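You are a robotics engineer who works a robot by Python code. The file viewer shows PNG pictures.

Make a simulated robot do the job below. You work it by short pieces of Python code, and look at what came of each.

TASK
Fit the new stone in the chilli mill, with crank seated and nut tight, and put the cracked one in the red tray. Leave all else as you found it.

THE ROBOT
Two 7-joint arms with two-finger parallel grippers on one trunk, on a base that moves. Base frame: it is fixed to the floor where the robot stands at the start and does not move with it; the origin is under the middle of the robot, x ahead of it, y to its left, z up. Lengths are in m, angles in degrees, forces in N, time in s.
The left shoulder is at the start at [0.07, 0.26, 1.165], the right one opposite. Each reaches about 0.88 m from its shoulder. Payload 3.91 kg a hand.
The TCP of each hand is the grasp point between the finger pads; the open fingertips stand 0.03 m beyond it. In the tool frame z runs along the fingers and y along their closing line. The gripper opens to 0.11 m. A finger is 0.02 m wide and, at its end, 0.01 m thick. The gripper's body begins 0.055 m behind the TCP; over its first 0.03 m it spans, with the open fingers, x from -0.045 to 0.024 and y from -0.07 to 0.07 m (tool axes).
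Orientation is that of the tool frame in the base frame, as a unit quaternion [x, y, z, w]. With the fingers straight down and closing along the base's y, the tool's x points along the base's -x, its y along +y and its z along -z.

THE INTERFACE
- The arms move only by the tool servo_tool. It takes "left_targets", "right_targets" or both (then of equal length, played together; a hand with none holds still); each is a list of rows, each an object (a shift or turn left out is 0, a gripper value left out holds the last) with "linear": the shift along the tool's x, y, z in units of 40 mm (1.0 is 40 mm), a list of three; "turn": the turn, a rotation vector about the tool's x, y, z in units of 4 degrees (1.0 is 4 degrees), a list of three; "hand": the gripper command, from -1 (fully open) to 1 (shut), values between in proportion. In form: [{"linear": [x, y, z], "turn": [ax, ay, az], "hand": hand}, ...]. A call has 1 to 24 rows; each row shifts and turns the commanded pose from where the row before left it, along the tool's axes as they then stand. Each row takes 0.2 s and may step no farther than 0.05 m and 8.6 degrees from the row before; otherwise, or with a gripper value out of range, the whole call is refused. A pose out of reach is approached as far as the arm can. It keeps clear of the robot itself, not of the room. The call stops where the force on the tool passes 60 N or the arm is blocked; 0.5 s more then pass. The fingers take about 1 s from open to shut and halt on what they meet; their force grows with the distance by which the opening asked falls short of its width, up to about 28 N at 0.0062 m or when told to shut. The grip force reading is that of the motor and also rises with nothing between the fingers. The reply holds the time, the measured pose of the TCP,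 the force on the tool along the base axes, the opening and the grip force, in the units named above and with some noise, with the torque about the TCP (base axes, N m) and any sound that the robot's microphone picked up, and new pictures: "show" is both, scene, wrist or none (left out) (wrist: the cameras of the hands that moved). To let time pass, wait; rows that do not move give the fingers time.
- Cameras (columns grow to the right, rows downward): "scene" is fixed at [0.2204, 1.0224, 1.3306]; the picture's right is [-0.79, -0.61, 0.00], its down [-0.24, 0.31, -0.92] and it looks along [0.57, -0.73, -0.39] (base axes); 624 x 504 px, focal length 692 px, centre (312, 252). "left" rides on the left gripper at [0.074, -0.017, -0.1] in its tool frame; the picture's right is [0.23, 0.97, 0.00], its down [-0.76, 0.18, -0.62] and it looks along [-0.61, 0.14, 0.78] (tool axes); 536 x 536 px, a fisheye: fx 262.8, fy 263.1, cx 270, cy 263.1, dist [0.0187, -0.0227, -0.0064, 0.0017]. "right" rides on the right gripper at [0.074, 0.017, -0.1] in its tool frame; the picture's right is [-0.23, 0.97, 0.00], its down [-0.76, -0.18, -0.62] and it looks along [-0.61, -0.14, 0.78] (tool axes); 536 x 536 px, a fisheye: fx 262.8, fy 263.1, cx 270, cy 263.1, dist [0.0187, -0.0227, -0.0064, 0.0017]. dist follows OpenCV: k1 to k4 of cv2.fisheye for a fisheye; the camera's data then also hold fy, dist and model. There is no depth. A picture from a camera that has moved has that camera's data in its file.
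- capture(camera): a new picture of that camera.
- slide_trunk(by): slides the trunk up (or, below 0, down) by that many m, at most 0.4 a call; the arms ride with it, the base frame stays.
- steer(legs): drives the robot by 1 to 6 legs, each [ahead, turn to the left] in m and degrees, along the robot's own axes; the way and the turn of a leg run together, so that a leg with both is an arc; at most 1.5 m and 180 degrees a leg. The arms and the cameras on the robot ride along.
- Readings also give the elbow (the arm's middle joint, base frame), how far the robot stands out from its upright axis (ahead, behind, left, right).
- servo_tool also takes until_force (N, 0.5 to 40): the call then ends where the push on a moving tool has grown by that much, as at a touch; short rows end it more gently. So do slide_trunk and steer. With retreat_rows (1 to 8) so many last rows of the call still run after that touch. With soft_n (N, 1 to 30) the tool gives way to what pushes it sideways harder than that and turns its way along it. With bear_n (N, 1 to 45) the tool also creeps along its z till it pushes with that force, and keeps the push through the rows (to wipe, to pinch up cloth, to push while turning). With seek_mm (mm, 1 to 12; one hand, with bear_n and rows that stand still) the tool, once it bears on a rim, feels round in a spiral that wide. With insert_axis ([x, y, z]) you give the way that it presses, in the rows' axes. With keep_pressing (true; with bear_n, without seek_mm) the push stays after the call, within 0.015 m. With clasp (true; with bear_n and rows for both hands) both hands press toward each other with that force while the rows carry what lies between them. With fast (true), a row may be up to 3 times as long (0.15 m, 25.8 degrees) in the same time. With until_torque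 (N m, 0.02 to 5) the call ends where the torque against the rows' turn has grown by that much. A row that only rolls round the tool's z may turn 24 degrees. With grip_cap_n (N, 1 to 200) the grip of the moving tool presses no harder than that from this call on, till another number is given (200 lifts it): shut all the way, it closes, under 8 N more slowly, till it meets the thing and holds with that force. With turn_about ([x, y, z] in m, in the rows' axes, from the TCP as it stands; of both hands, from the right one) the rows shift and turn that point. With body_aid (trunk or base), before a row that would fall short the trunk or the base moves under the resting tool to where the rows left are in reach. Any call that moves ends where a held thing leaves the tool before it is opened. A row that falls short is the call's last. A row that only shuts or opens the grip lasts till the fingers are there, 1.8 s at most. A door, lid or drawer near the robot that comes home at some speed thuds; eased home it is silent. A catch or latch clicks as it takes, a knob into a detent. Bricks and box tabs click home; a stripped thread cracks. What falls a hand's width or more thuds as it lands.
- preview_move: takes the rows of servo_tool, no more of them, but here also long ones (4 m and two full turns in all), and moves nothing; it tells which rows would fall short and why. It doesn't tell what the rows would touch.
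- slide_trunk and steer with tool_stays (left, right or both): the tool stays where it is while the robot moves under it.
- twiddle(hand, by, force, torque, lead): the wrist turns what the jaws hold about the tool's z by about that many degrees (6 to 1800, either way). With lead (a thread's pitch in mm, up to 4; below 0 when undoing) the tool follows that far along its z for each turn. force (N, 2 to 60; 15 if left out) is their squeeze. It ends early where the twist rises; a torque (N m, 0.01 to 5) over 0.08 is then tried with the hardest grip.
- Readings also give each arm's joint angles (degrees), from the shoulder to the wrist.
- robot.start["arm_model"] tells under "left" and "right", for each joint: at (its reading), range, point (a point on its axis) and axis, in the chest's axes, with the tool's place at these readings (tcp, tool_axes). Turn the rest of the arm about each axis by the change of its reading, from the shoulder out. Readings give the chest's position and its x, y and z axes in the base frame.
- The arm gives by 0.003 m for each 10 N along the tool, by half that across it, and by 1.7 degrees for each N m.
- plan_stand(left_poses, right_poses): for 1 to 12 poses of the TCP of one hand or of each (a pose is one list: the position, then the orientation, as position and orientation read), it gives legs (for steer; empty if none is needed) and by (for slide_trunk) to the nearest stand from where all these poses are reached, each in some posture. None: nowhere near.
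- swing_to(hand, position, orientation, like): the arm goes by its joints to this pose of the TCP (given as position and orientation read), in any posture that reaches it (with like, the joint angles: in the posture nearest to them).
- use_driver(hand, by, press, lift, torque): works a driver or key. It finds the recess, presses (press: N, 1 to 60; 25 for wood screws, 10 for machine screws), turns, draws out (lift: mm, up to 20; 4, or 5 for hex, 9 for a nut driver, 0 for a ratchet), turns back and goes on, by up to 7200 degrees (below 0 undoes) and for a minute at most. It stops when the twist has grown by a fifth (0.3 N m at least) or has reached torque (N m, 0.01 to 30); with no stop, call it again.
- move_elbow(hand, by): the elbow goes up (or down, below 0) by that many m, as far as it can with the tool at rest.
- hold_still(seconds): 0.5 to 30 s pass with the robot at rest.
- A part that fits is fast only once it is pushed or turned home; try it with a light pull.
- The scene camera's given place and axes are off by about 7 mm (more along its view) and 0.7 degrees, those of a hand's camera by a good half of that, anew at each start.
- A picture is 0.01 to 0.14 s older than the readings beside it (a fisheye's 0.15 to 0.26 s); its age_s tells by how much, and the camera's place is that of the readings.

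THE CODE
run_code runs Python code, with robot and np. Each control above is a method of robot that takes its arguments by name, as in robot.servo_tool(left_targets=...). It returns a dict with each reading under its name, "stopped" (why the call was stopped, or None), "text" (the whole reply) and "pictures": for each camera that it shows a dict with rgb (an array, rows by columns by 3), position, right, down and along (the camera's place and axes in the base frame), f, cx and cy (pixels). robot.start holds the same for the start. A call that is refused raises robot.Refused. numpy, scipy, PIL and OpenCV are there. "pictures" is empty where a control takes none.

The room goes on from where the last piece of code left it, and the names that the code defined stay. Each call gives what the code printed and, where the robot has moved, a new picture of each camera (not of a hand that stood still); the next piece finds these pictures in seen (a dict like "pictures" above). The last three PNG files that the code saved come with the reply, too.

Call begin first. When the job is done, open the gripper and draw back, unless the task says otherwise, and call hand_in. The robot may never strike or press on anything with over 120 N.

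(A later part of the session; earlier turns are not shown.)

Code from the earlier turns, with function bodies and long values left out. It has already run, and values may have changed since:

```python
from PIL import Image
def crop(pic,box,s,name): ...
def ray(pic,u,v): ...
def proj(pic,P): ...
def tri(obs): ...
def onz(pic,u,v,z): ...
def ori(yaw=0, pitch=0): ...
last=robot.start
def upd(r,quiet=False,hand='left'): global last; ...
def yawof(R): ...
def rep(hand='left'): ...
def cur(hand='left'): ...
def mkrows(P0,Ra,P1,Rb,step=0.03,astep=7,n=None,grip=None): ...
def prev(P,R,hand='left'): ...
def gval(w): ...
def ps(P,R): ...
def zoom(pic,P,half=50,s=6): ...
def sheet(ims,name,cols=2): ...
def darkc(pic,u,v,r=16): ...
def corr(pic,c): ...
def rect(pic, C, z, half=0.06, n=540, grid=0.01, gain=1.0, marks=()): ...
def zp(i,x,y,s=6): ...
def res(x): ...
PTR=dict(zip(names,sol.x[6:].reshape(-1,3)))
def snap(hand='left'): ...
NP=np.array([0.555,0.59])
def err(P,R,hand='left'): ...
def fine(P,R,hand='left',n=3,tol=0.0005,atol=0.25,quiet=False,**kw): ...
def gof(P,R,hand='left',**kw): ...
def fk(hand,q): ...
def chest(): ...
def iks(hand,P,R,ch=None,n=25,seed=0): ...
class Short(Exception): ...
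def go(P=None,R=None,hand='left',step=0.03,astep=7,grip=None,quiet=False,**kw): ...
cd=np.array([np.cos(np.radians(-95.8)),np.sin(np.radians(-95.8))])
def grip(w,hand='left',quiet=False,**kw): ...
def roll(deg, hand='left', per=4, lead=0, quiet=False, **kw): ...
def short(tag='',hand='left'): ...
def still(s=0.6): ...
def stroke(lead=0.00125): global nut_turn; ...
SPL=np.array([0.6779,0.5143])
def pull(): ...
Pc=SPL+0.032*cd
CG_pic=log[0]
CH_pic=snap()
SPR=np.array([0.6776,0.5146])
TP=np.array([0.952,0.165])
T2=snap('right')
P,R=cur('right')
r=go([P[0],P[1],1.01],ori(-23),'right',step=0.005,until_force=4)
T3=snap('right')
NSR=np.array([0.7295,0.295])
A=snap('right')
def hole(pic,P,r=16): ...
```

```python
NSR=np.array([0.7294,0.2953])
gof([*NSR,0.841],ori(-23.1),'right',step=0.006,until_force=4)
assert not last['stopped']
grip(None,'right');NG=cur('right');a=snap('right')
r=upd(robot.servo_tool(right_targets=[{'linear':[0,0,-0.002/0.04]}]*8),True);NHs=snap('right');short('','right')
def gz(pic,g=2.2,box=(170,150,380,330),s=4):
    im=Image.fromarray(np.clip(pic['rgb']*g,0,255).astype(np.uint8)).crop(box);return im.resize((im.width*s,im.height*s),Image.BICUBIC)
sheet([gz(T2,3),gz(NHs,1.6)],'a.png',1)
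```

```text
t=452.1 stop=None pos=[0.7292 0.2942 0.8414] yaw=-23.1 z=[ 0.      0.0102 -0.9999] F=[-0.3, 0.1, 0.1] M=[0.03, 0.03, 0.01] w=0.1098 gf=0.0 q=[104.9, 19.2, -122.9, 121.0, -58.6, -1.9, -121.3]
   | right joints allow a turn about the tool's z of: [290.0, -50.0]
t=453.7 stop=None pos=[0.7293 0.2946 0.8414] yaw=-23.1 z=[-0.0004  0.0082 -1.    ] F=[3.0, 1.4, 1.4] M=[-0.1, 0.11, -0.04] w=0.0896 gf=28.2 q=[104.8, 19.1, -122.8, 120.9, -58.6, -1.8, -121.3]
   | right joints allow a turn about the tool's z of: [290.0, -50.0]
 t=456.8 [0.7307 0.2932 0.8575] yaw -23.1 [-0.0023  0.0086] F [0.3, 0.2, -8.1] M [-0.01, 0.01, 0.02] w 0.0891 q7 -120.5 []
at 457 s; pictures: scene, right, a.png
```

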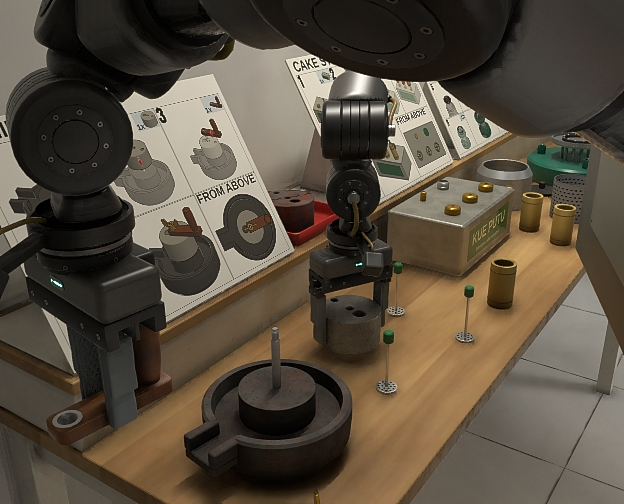

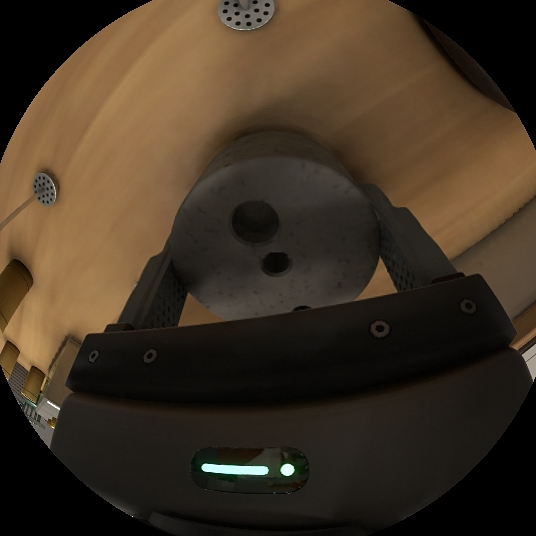

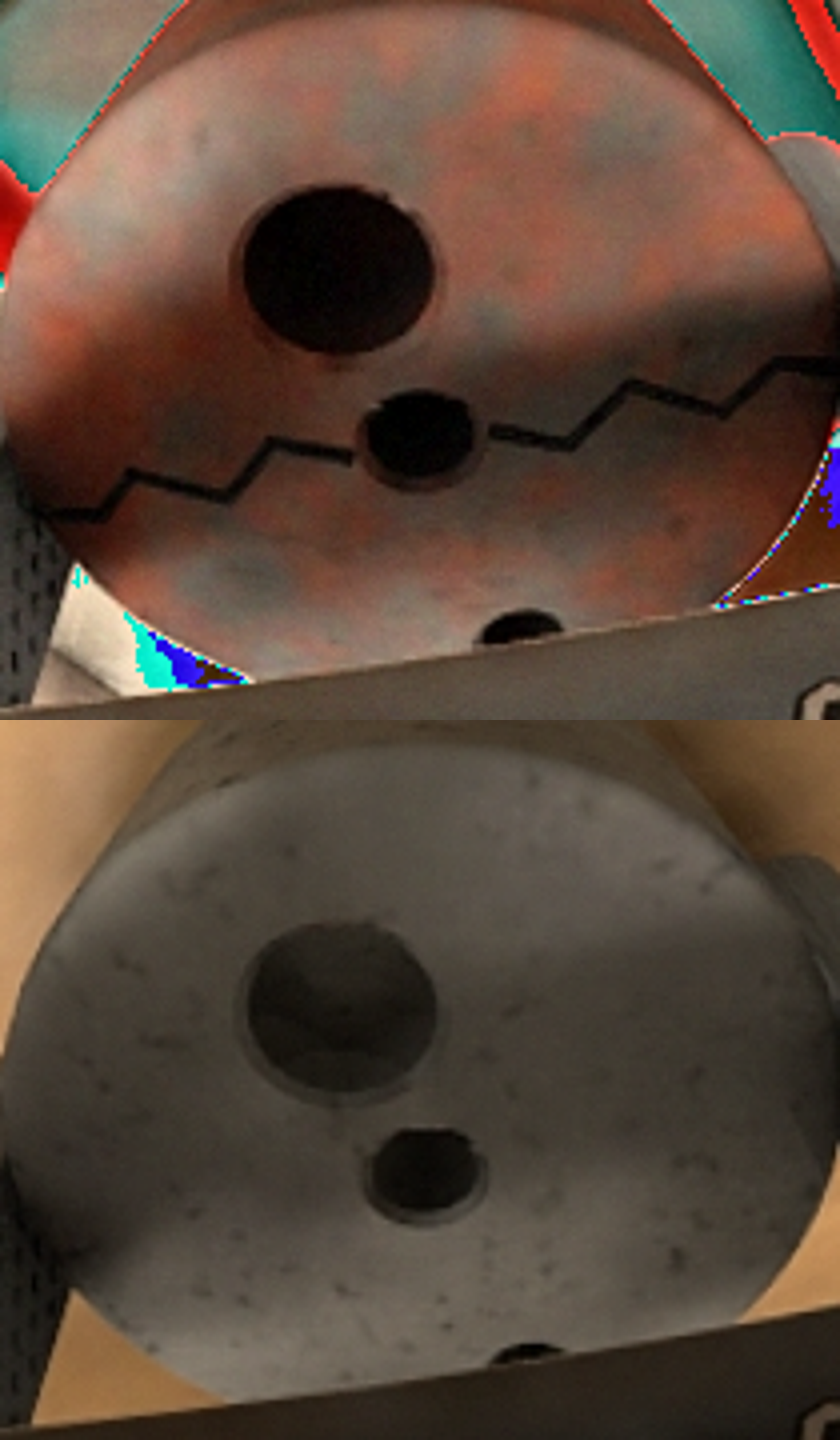

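```python
go([*NSR,1.02],ori(-23.1),'right',step=0.012,quiet=True)
IP=np.array([0.6776,0.5152])
go([*IP,1.02],ori(-105.1),'right',step=0.012,astep=5,quiet=True)
gof([*IP,1.0],ori(-105.1),'right',step=0.004)
a=snap('right');s0=robot.capture(camera='scene')['pictures']['scene']
r=upd(robot.servo_tool(right_targets=[{'linear':[0,0,0.001/0.04]}]*20,until_force=4),True);short(str(r['stopped']),'right')
b=snap('right');s1=robot.capture(camera='scene')['pictures']['scene']
sheet([zoom(s,[*SPR,0.95],80,4)[0] for s in (s0,s1)],'b.png',2)
sheet([gz(b,1.6)],'a.png',1)
```

```text
t=468.0 stop=None pos=[0.6773 0.5155 0.9998] yaw=-104.9 z=[ 0.  0. -1.] F=[0.0, 0.4, -7.7] M=[0.01, 0.01, -0.01] w=0.0891 gf=27.7 q=[118.3, -10.5, -109.2, 83.4, -68.5, 30.5, -41.8]
   | right joints allow a turn about the tool's z of: [220.0, -140.0]
None t=472.8 [0.6774 0.5159 0.9806] yaw -104.9 [-0.0016 -0.0012] F [0.7, -0.4, -8.1] M [-0.01, 0.0, 0.0] w 0.0891 q7 -41.1 []
at 473 s; pictures: scene, right, b.png, a.png
```

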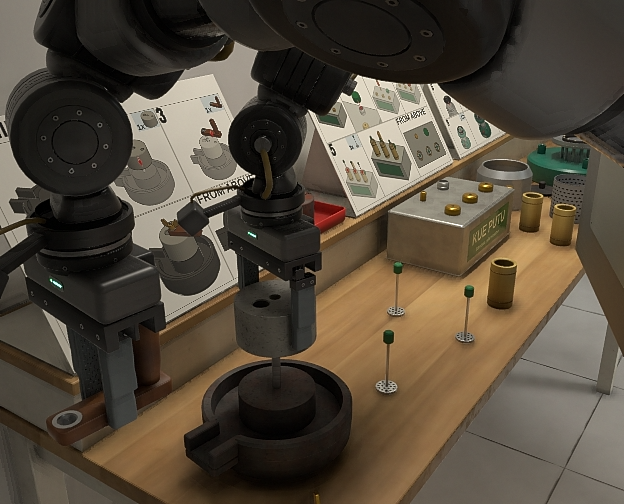

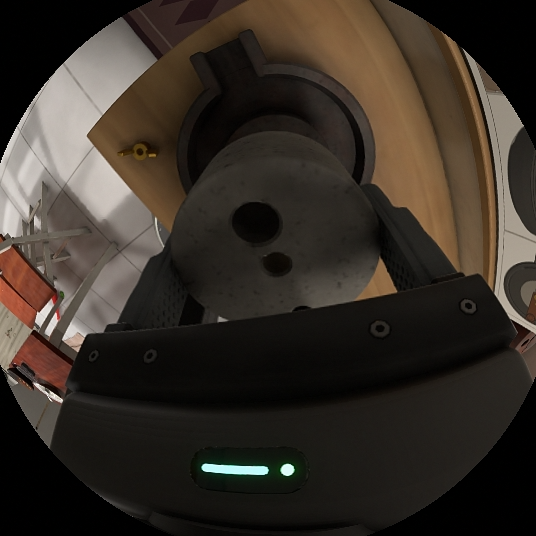

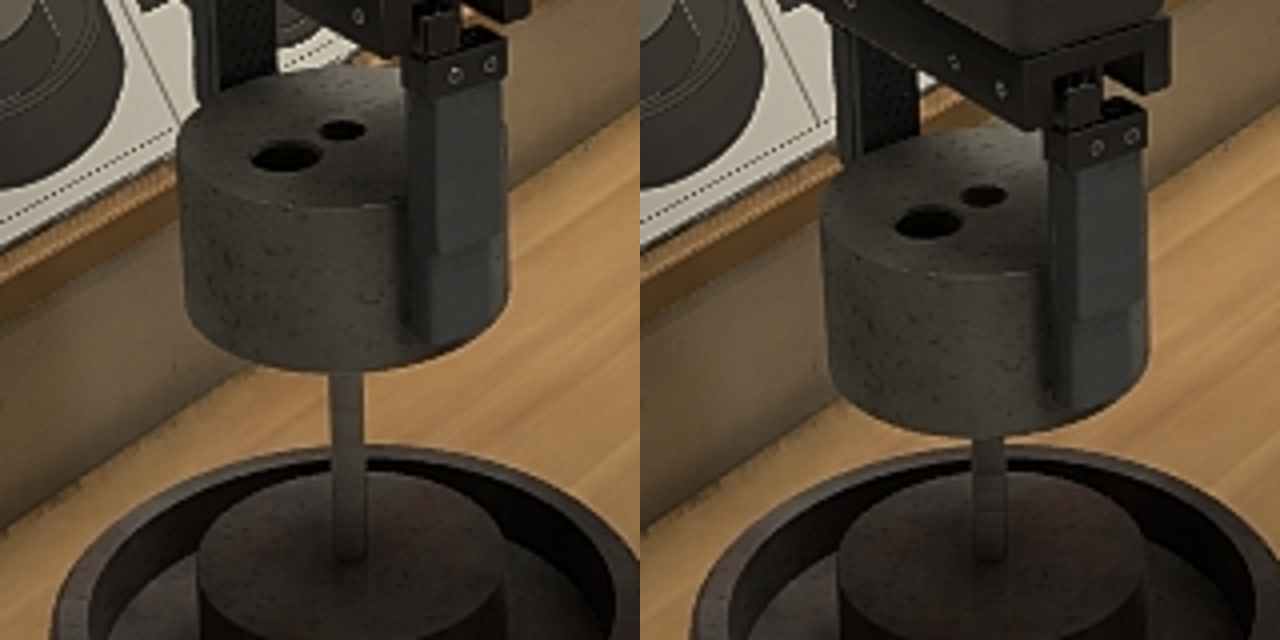

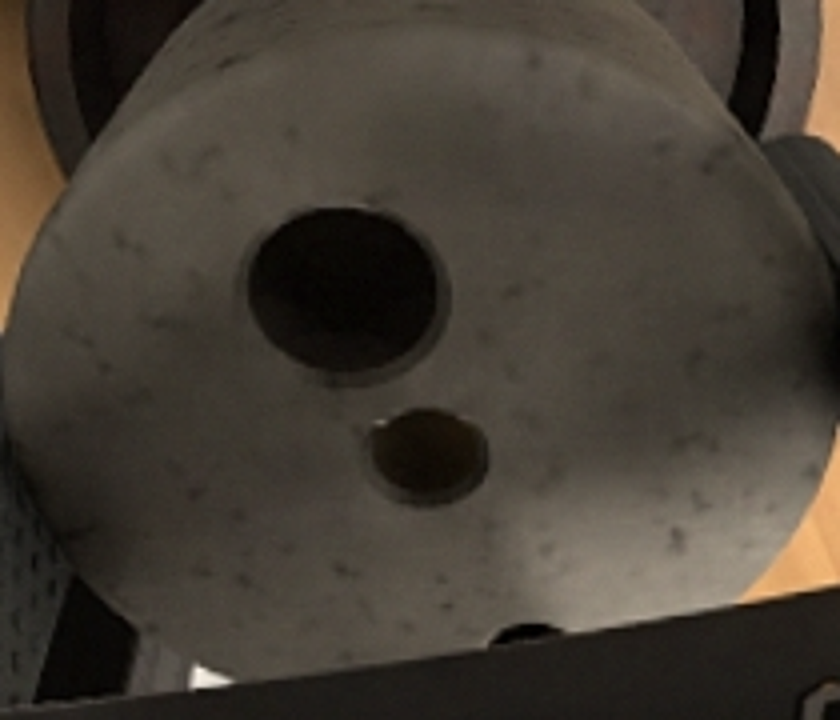

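```python
for i in range(6):
    r=upd(robot.servo_tool(right_targets=[{'linear':[0,0,0.0013/0.04]}]*10,until_force=5),True);short(str(r['stopped']),'right')
    if r['stopped']:break
b=snap('right');s1=robot.capture(camera='scene')['pictures']['scene']
sheet([zoom(s1,[*SPR,0.91],80,6)[0]],'b.png',1)
```

```text
stopped in row 6 (right hand): the force on the tool changed by as much as was asked; the commanded pose now lies on the row's line, as far along as the tool got t=475.1 [0.676  0.5159 0.9758] yaw -104.9 [0. 0.] F [1.0, 1.1, -7.4] M [0.02, -0.02, 0.0] w 0.0891 q7 -41.1 []
at 476 s; pictures: scene, right, b.png
```

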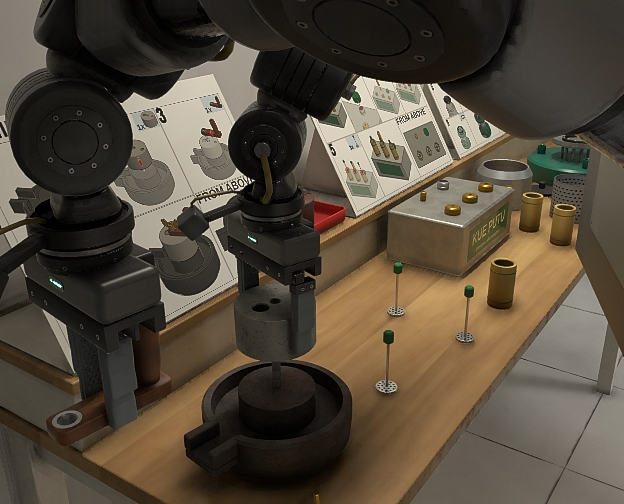

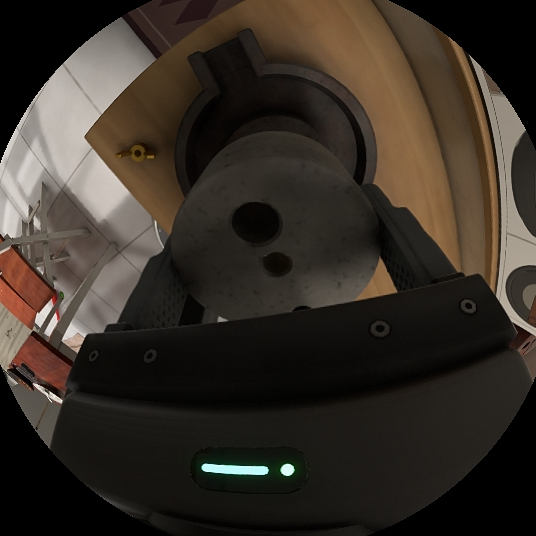

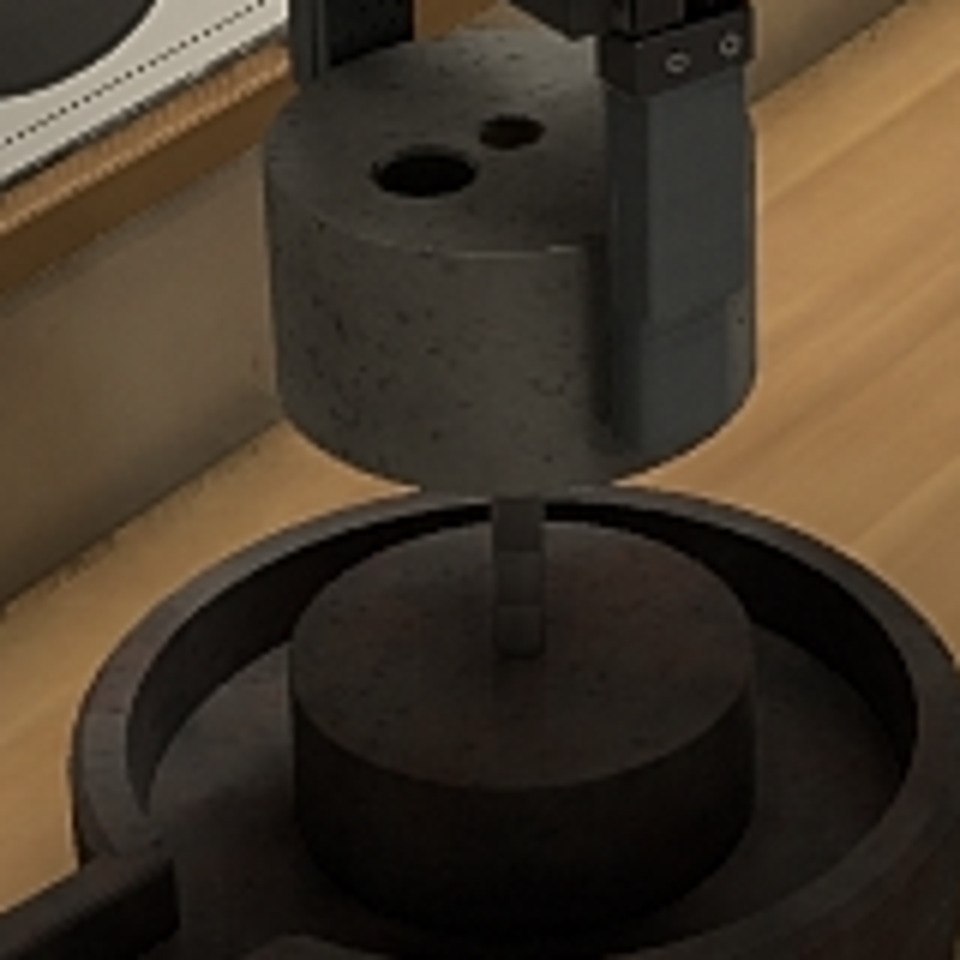

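```python
def shift(d,hand='left',n=1,hold=2,**kw):
    P,R=cur(hand);row={'linear':(R.inv().apply(np.array(d)/n)/0.04).tolist()}
    rows=[row]*n+[{}]*hold
    return upd(robot.servo_tool(**{hand+'_targets':rows},**kw),True)
shift([0.0012,0.0003,0.0005],'right');short('','right')
for i in range(7):
    r=shift([0,0,-0.01],'right',n=8,hold=0,until_force=5);short(str(r['stopped']),'right')
    if r['stopped']:break
b=snap('right');s1=robot.capture(camera='scene')['pictures']['scene']
sheet([zoom(s1,[*SPR,0.91],80,6)[0]],'b.png',1)
```

```text
t=476.3 [0.6775 0.5154 0.9748] yaw -104.9 [-0.0028  0.0004] F [0.1, -0.1, -7.0] M [-0.02, 0.01, 0.03] w 0.0891 q7 -41.2 []
None t=478.6 [0.6774 0.5161 0.9665] yaw -104.9 [0. 0.] F [0.0, -0.3, -8.1] M [-0.04, -0.01, 0.02] w 0.0891 q7 -41.0 []
None t=480.7 [0.6777 0.516  0.9572] yaw -104.9 [0. 0.] F [0.8, 0.2, -7.6] M [-0.02, -0.06, -0.01] w 0.0891 q7 -40.7 []
None t=482.6 [0.6776 0.5154 0.9478] yaw -104.9 [0. 0.] F [0.7, -0.4, -6.3] M [-0.02, -0.09, -0.03] w 0.0891 q7 -40.6 []
None t=484.6 [0.6779 0.5156 0.9373] yaw -104.9 [-0.0028  0.0004] F [1.2, 1.2, -7.9] M [-0.01, -0.02, 0.03] w 0.0891 q7 -40.5 []
None t=486.7 [0.6768 0.5158 0.9288] yaw -104.9 [0. 0.] F [0.8, 0.3, -6.8] M [0.03, -0.09, -0.04] w 0.0891 q7 -40.4 []
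None t=488.7 [0.6782 0.5153 0.9184] yaw -104.9 [0. 0.] F [0.6, 0.8, -6.3] M [-0.01, -0.05, -0.01] w 0.0891 q7 -40.3 []
stopped in row 8 (right hand): the force on the tool changed by as much as was asked; the commanded pose now lies on the row's line, as far along as the tool got t=490.9 [0.677  0.5161 0.913 ] yaw -105.0 [0.0048 0.0037] F [3.2, 0.5, -7.4] M [0.05, -0.05, -0.04] w 0.0891 q7 -40.1 []
at 491 s; pictures: scene, right, b.png
```

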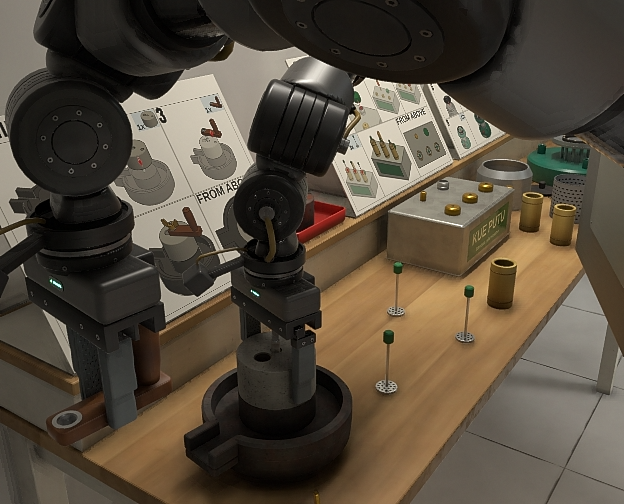

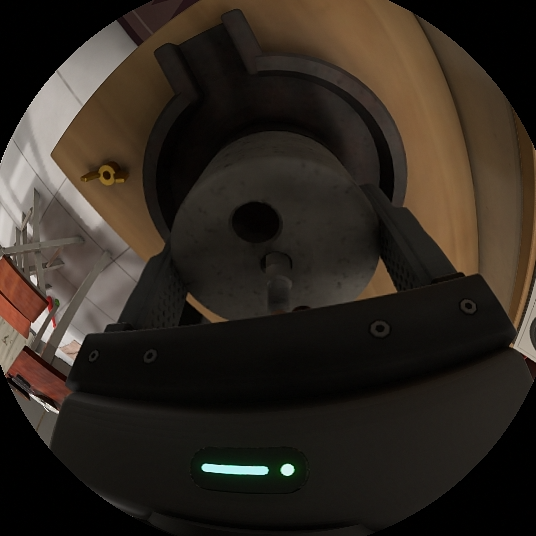

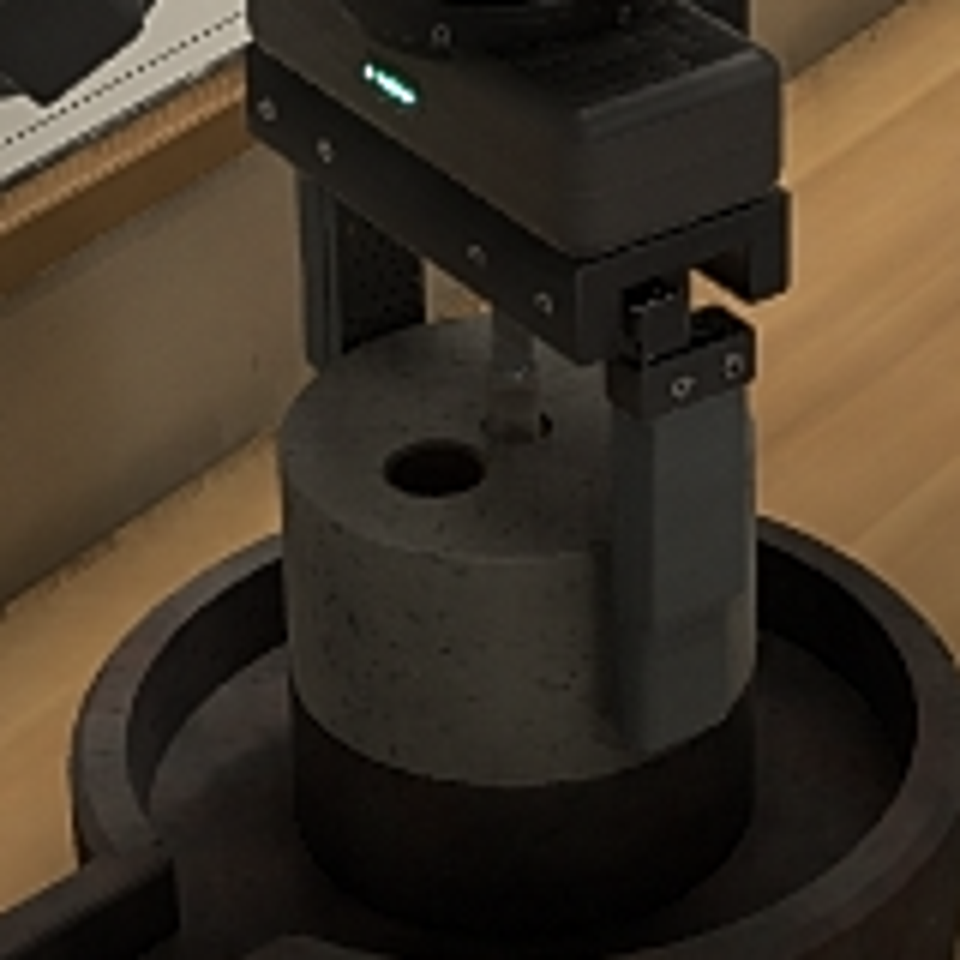

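```python
shift([0.001,-0.0003,0],'right',hold=3);short('','right')
for i in range(4):
    shift([0,0,-0.001],'right',hold=3);short('','right')
    if last['right_ft_force'][2]>-2.5:break
grip(0.11,'right',quiet=True)
P,R=cur('right')
go([P[0],P[1],0.995],ori(-105),'right',step=0.006,until_force=5)
B=snap('right')
sheet([rect(B,SPR,0.925,0.05,gain=1.3,n=700,marks=[(*SPR,0.045),(*(SPR+0.034*cd),0.0055)])],'a.png',1)
go([0.70,0.35,1.08],ori(-80),'right',quiet=True)
go([0.74,0.17,1.12],ori(-60),'right')
```

```text
t=492.3 [0.6779 0.5159 0.9125] yaw -105.0 [0.0048 0.0037] F [-0.2, 0.1, -7.3] M [0.0, -0.01, -0.01] w 0.0891 q7 -40.3 []
 t=493.2 [0.6777 0.5158 0.9124] yaw -105.0 [0.0048 0.0037] F [0.1, 0.2, -1.8] M [0.12, -0.21, 0.04] w 0.0891 q7 -40.3 []
t=499.3 stop=None pos=[0.6776 0.5146 0.9951] yaw=-105.0 z=[-0.0056  0.0007 -1.    ] F=[-0.1, 0.3, 0.3] M=[-0.03, -0.04, 0.01] w=0.1103 gf=0.0 q=[117.3, -10.5, -108.9, 82.7, -69.3, 29.8, -42.6]
   | right joints allow a turn about the tool's z of: [220.0, -140.0]
t=503.8 stop=None pos=[0.741  0.1696 1.1207] yaw=-59.8 z=[ 0.0005 -0.0072 -1.    ] F=[0.4, -0.5, 0.5] M=[0.0, 0.01, -0.02] w=0.1103 gf=0.1 q=[147.8, 40.1, -116.7, 129.9, -73.0, 41.2, -96.2]
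   | right joints allow a turn about the tool's z of: [260.0, -70.0]
at 504 s; pictures: scene, right, a.png
```

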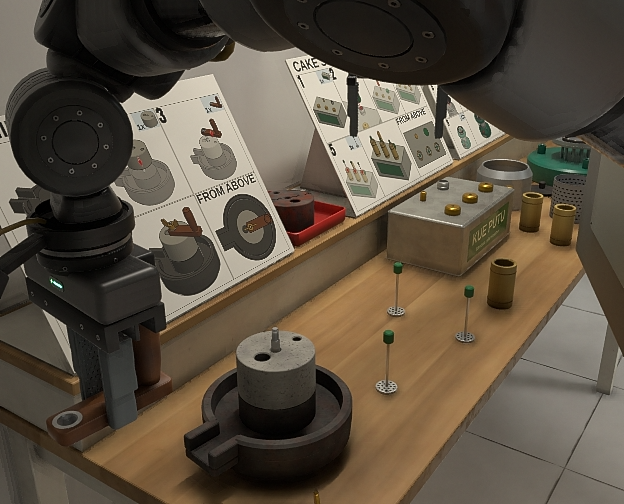

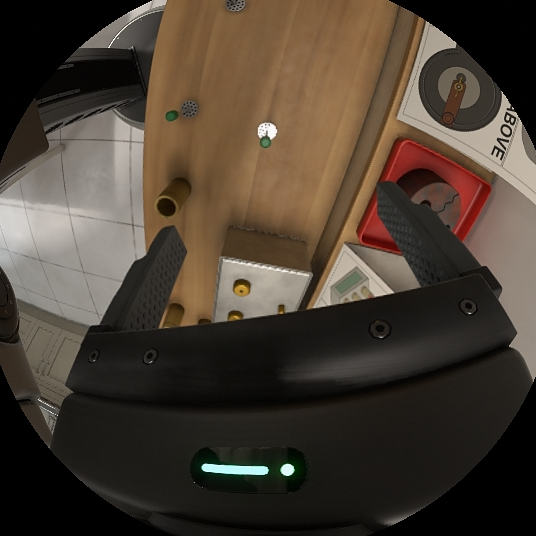

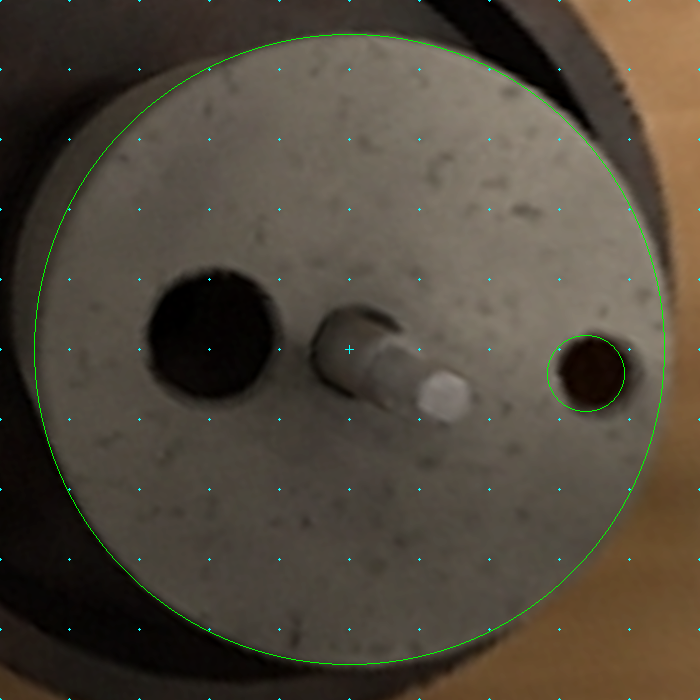

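```python
CP=np.array([0.6749,0.4815])
go([0.65,0.60,1.045],ori(-96),step=0.015,quiet=True)
go([*CP,1.035],ori(-96),step=0.012,quiet=True)
gof([*CP,0.997],ori(-96),step=0.005,until_force=4)
a=snap();sc=robot.capture(camera='scene')['pictures']['scene']
def gz(pic,g=2.2,box=(170,150,380,330),s=4):
    im=Image.fromarray(np.clip(pic['rgb'].astype(float)*g,0,255).astype(np.uint8)).crop(box);return im.resize((im.width*s,im.height*s),Image.BICUBIC)
print(CH_pic['tcp'])
sheet([gz(v,2,(230,120,340,240),5) for v in (CH_pic,a)],'a.png')
sheet([zoom(sc,[*Pc,0.96],60,7)[0]],'b.png',1)
```

```text
t=512.5 stop=None pos=[0.6751 0.482  0.9983] yaw=-96.0 z=[ 0.0013 -0.0015 -1.    ] F=[1.2, -0.6, -0.6] M=[-0.02, 0.02, 0.01] w=0.0272 gf=28.2 q=[120.7, 4.2, -110.9, 103.5, -64.7, 25.6, 65.0]
   | left joints allow a turn about the tool's z of: [250.0, -110.0]
[0.6744 0.4818 0.9969]
at 513 s; pictures: scene, left, a.png, b.png
```

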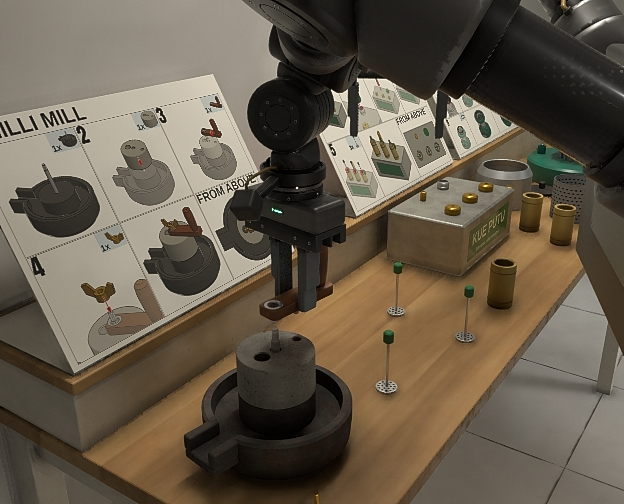

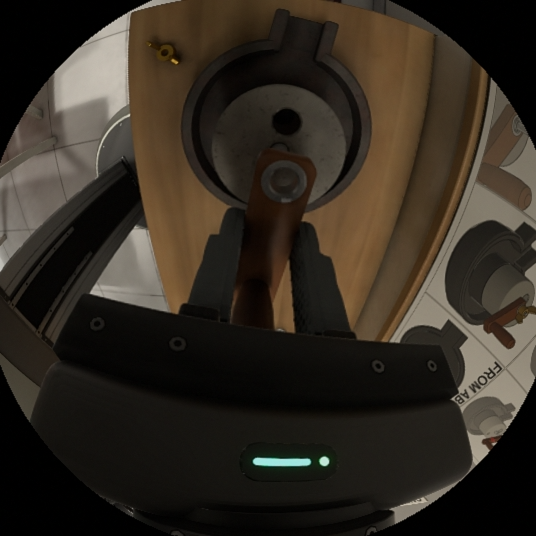

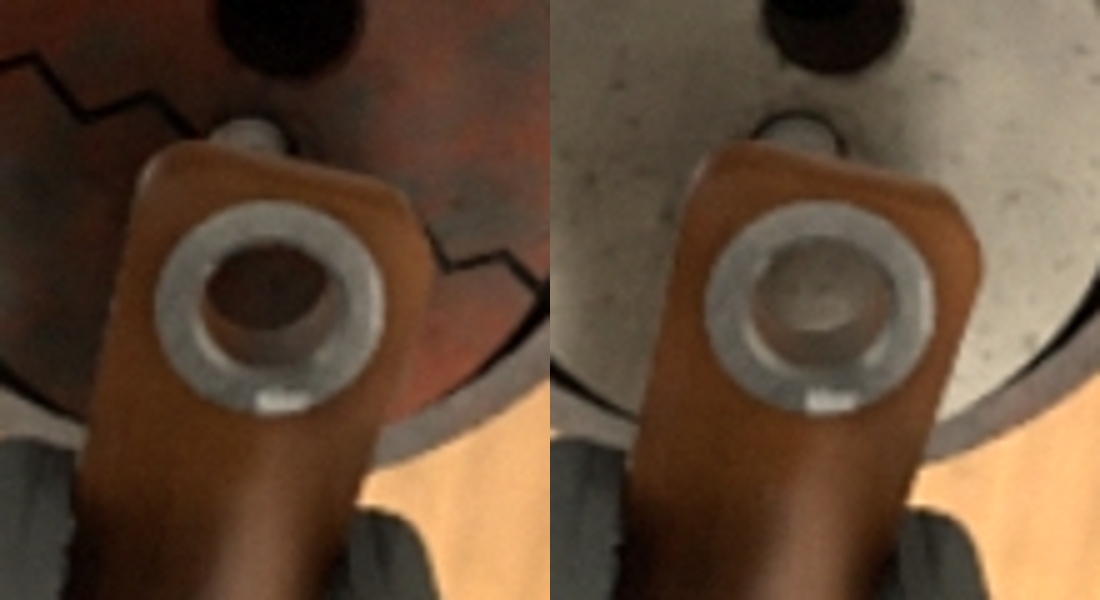

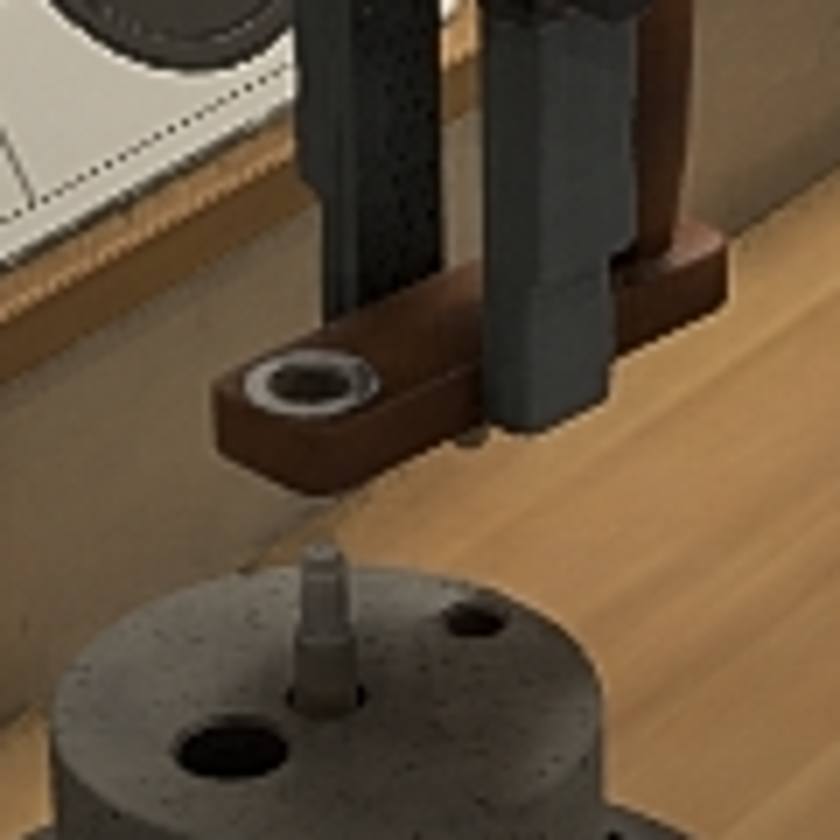

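```python
CP=np.array([0.6747,0.4815])
def down(zt,XY,hand='left',f=3,seg=0.006):
    while True:
        P,R=cur(hand)
        if P[2]<=zt+0.0007:return None
        dz=max(zt-P[2],-seg);e=np.clip((np.array(XY)-P[:2])*0.6,-0.001,0.001)
        r=shift([*e,dz],hand,n=max(1,int(round(-dz/0.001))),hold=0,until_force=f);short('STOP' if r['stopped'] else '',hand)
        if r['stopped']:return r
r=down(0.969,CP)
a=snap()
if not r: r=down(0.948,CP)
b=snap();sc=robot.capture(camera='scene')['pictures']['scene']
sheet([gz(v,2,(230,120,340,240),5) for v in (a,b,CG_pic)],'a.png',3)
sheet([zoom(sc,[*Pc,0.94],60,7)[0]],'b.png',1)
```

```text
t=514.7 [0.6748 0.4805 0.9909] yaw -96.0 [ 0.0027 -0.003 ] F [-0.1, 0.1, -1.3] M [-0.01, 0.01, -0.01] w 0.0272 q7 65.4 []
 t=516.2 [0.6746 0.4807 0.9863] yaw -96.0 [ 0.0027 -0.003 ] F [0.2, 0.6, 0.3] M [0.02, 0.01, 0.02] w 0.0272 q7 65.4 []
 t=517.9 [0.6744 0.482  0.9781] yaw -96.2 [ 0.0013 -0.0015] F [-0.5, -0.2, -1.0] M [0.01, -0.02, 0.0] w 0.0272 q7 65.4 []
 t=519.3 [0.6755 0.4813 0.9739] yaw -96.0 [ 0.0027 -0.003 ] F [0.1, 0.6, -1.0] M [0.01, 0.02, 0.0] w 0.0272 q7 65.4 []
 t=520.6 [0.6747 0.4817 0.9679] yaw -96.0 [ 0.0027 -0.003 ] F [-0.3, -0.9, -0.6] M [-0.01, 0.0, 0.03] w 0.0272 q7 65.6 []
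 t=522.6 [0.6735 0.4814 0.9627] yaw -96.0 [ 0.0013 -0.0015] F [-0.6, 1.2, -0.7] M [0.03, 0.0, 0.03] w 0.0272 q7 65.7 []
 t=524.1 [0.6756 0.4819 0.9572] yaw -96.0 [ 0.0027 -0.003 ] F [0.0, 0.1, 0.3] M [-0.01, 0.02, 0.03] w 0.0272 q7 65.6 []
STOP t=526.0 [0.6747 0.4814 0.9519] yaw -96.0 [ 0.0028 -0.0001] F [-0.7, 0.8, 1.7] M [0.07, 0.02, 0.06] w 0.0272 q7 65.8 []
at 527 s; pictures: scene, left, a.png, b.png
```

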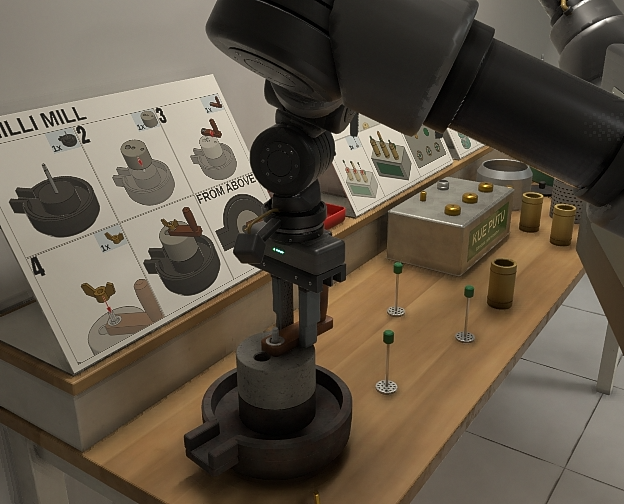

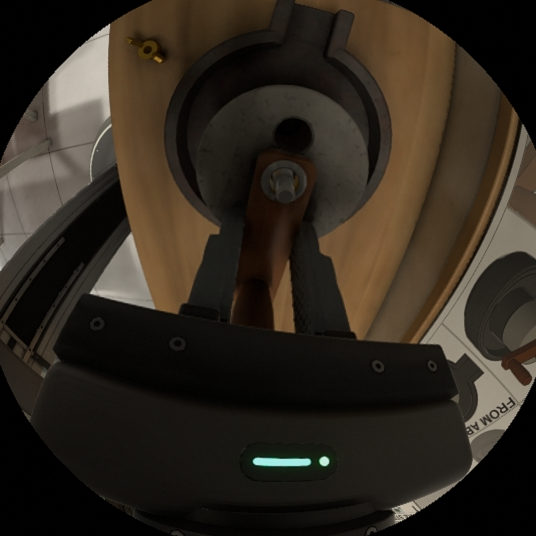

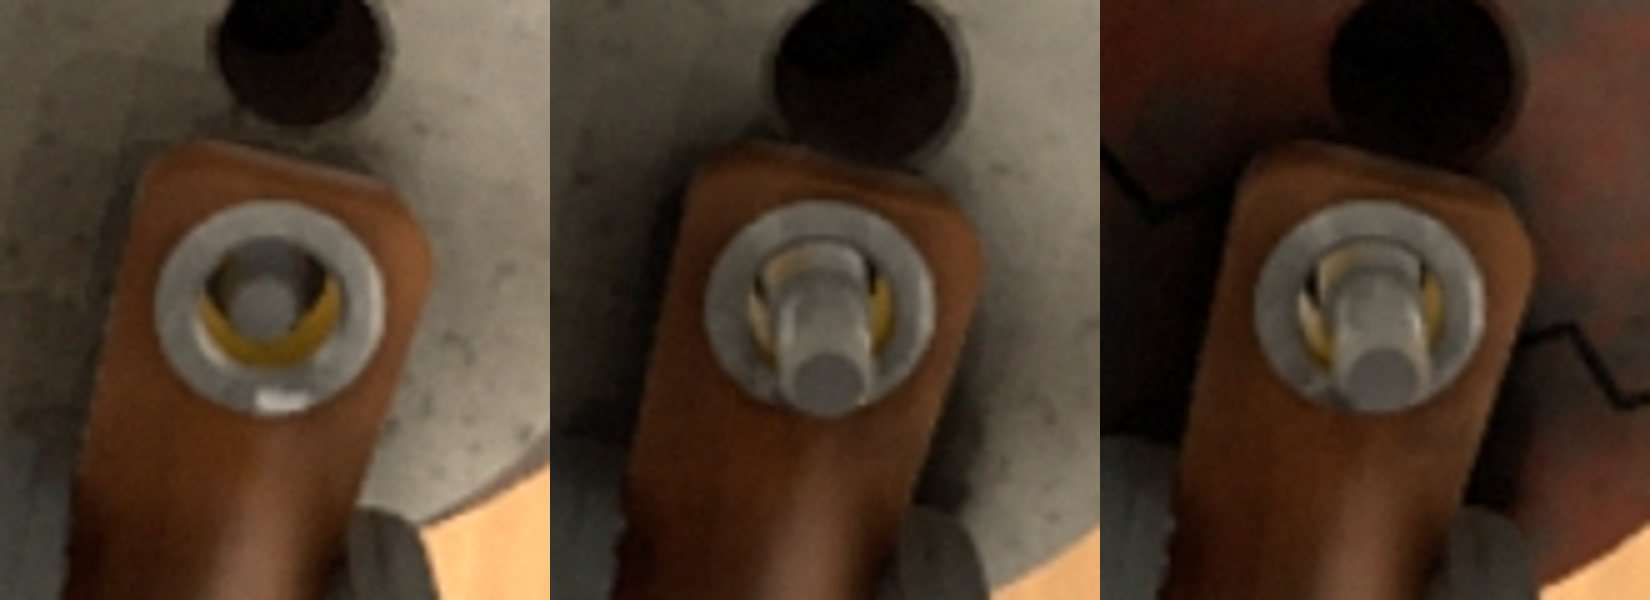

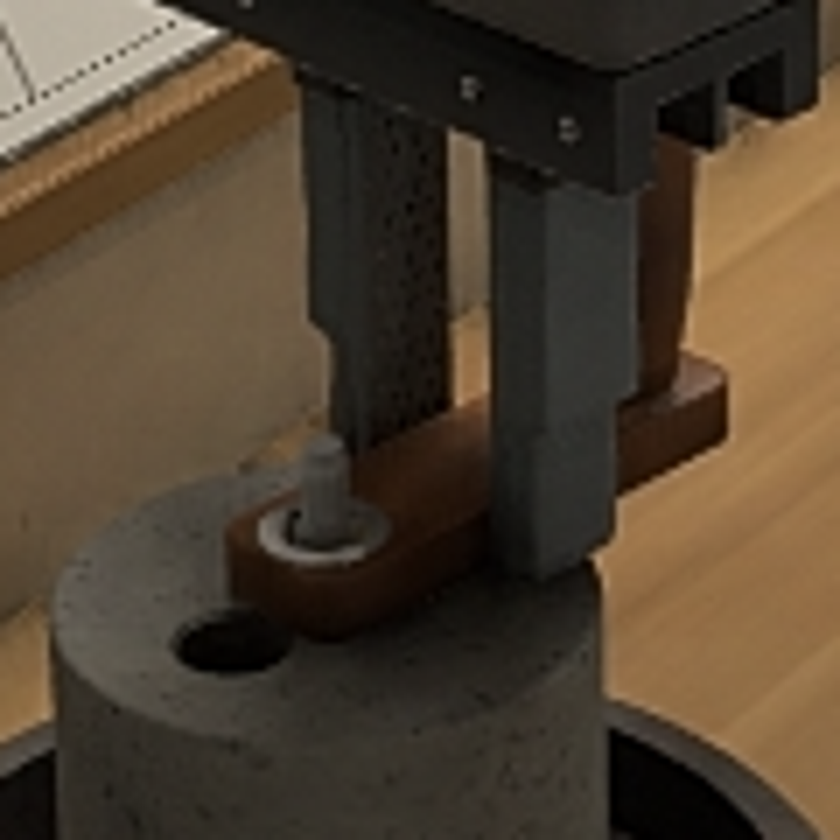

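```python
grip(0.042,quiet=True)
P,R=cur()
go([P[0],P[1],0.99],ori(-96),step=0.005,until_force=4,quiet=True);a=snap()
go([P[0],P[1]+0.01,1.04],ori(-96),step=0.01,quiet=True)
sc=robot.capture(camera='scene')['pictures']['scene']
go([*NP,1.03],ori(-50),step=0.015,quiet=True)
go([*NP,0.93],ori(-35),step=0.015,quiet=True)
gof([*NP,0.87],ori(-35),step=0.01);b=snap()
sheet([rect(a,SPL+0.025*cd,0.936,0.05,n=600,gain=1.5,marks=[(*SPL,0.011)]),rect(b,NP,0.8135,0.03,n=600,gain=1.5,marks=[(*NP,0.0097)])],'a.png')
sheet([zoom(sc,[*Pc,0.94],60,7)[0]],'b.png',1)
```

```text
t=539.7 stop=None pos=[0.5541 0.5896 0.8698] yaw=-35.0 z=[ 0.0006  0.0019 -1.    ] F=[0.2, 0.2, -0.2] M=[0.01, 0.0, 0.0] w=0.0421 gf=0.0 q=[107.7, 25.2, -119.4, 127.0, -63.4, 0.4, 124.5]
   | left joints allow a turn about the tool's z of: [290.0, -40.0]
at 540 s; pictures: scene, left, a.png, b.png
```

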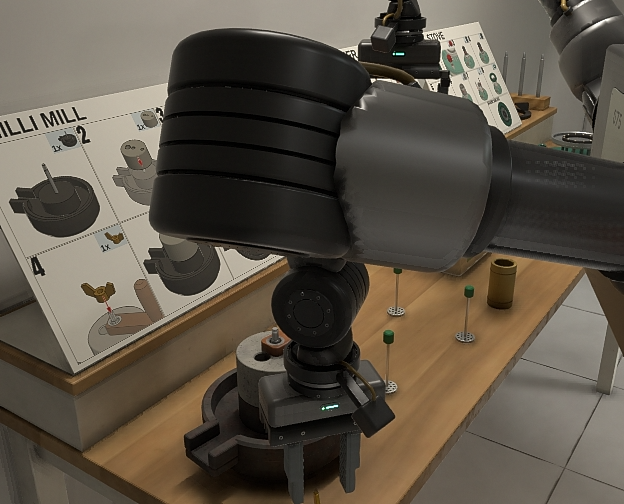

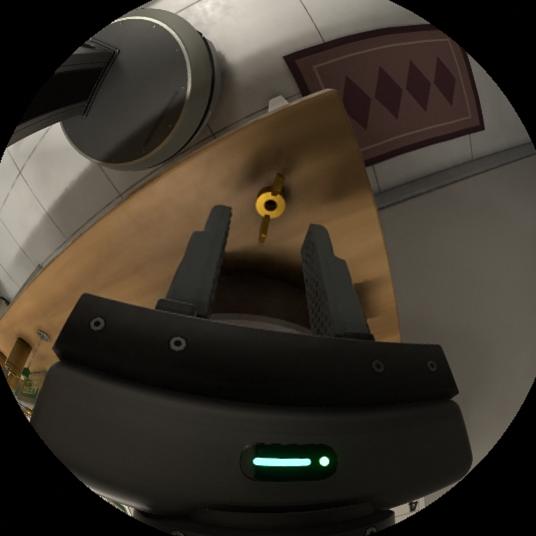

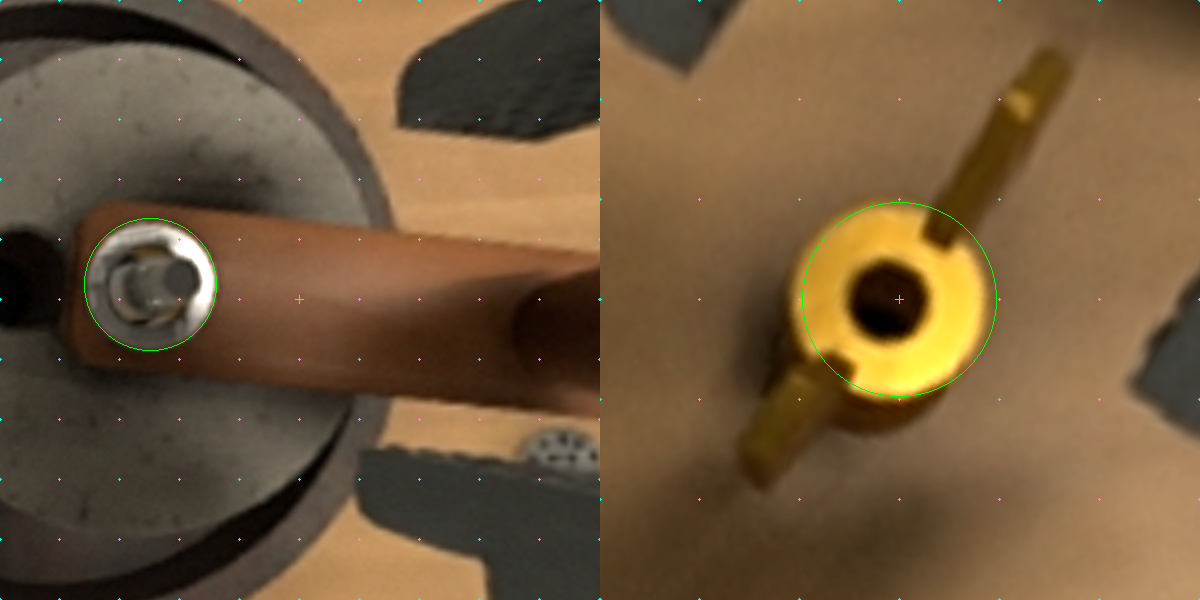

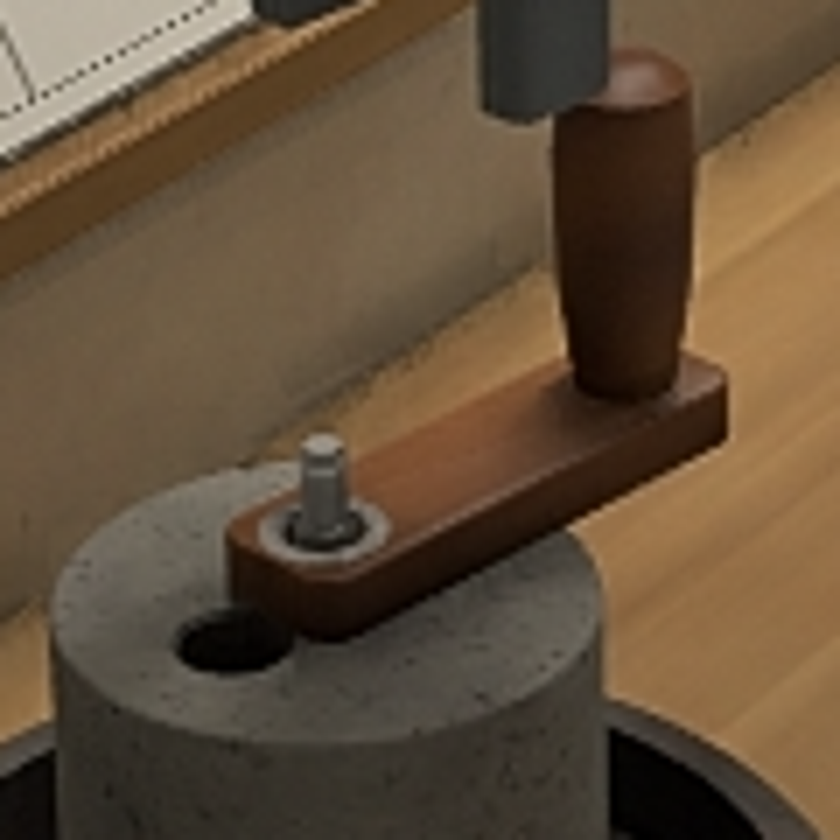

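```python
NP2=np.array([0.5548,0.591])
grip(0.032,quiet=True)
gof([*NP2,0.842],ori(-37),step=0.006,until_force=4)
r=down(0.826,NP2,f=2.5)
a=snap()
sheet([rect(a,NP2,0.8135,0.03,n=600,gain=1.5,marks=[(*a['tcp'][:2],0.0097)])],'a.png',1)
```

```text
t=544.3 stop=None pos=[0.5546 0.591  0.8425] yaw=-36.8 z=[ 0.0032  0.0032 -1.    ] F=[0.1, 0.4, -0.4] M=[0.02, 0.0, -0.03] w=0.032 gf=0.0 q=[103.9, 24.8, -120.6, 125.4, -62.8, -3.4, 121.2]
   | left joints allow a turn about the tool's z of: [290.0, -50.0]
 t=545.9 [0.5548 0.5908 0.8374] yaw -36.8 [0.0013 0.0038] F [0.5, 1.2, 0.0] M [0.0, -0.02, -0.02] w 0.032 q7 120.9 []
 t=547.4 [0.5546 0.5905 0.8308] yaw -36.8 [0.0013 0.0038] F [0.1, 0.2, -0.3] M [-0.02, -0.02, -0.04] w 0.032 q7 120.5 []
STOP t=548.6 [0.5548 0.5904 0.8304] yaw -36.8 [0.0013 0.0038] F [-0.6, -0.4, 1.2] M [-0.02, 0.02, 0.0] w 0.032 q7 120.4 []
at 549 s; pictures: scene, left, a.png
```

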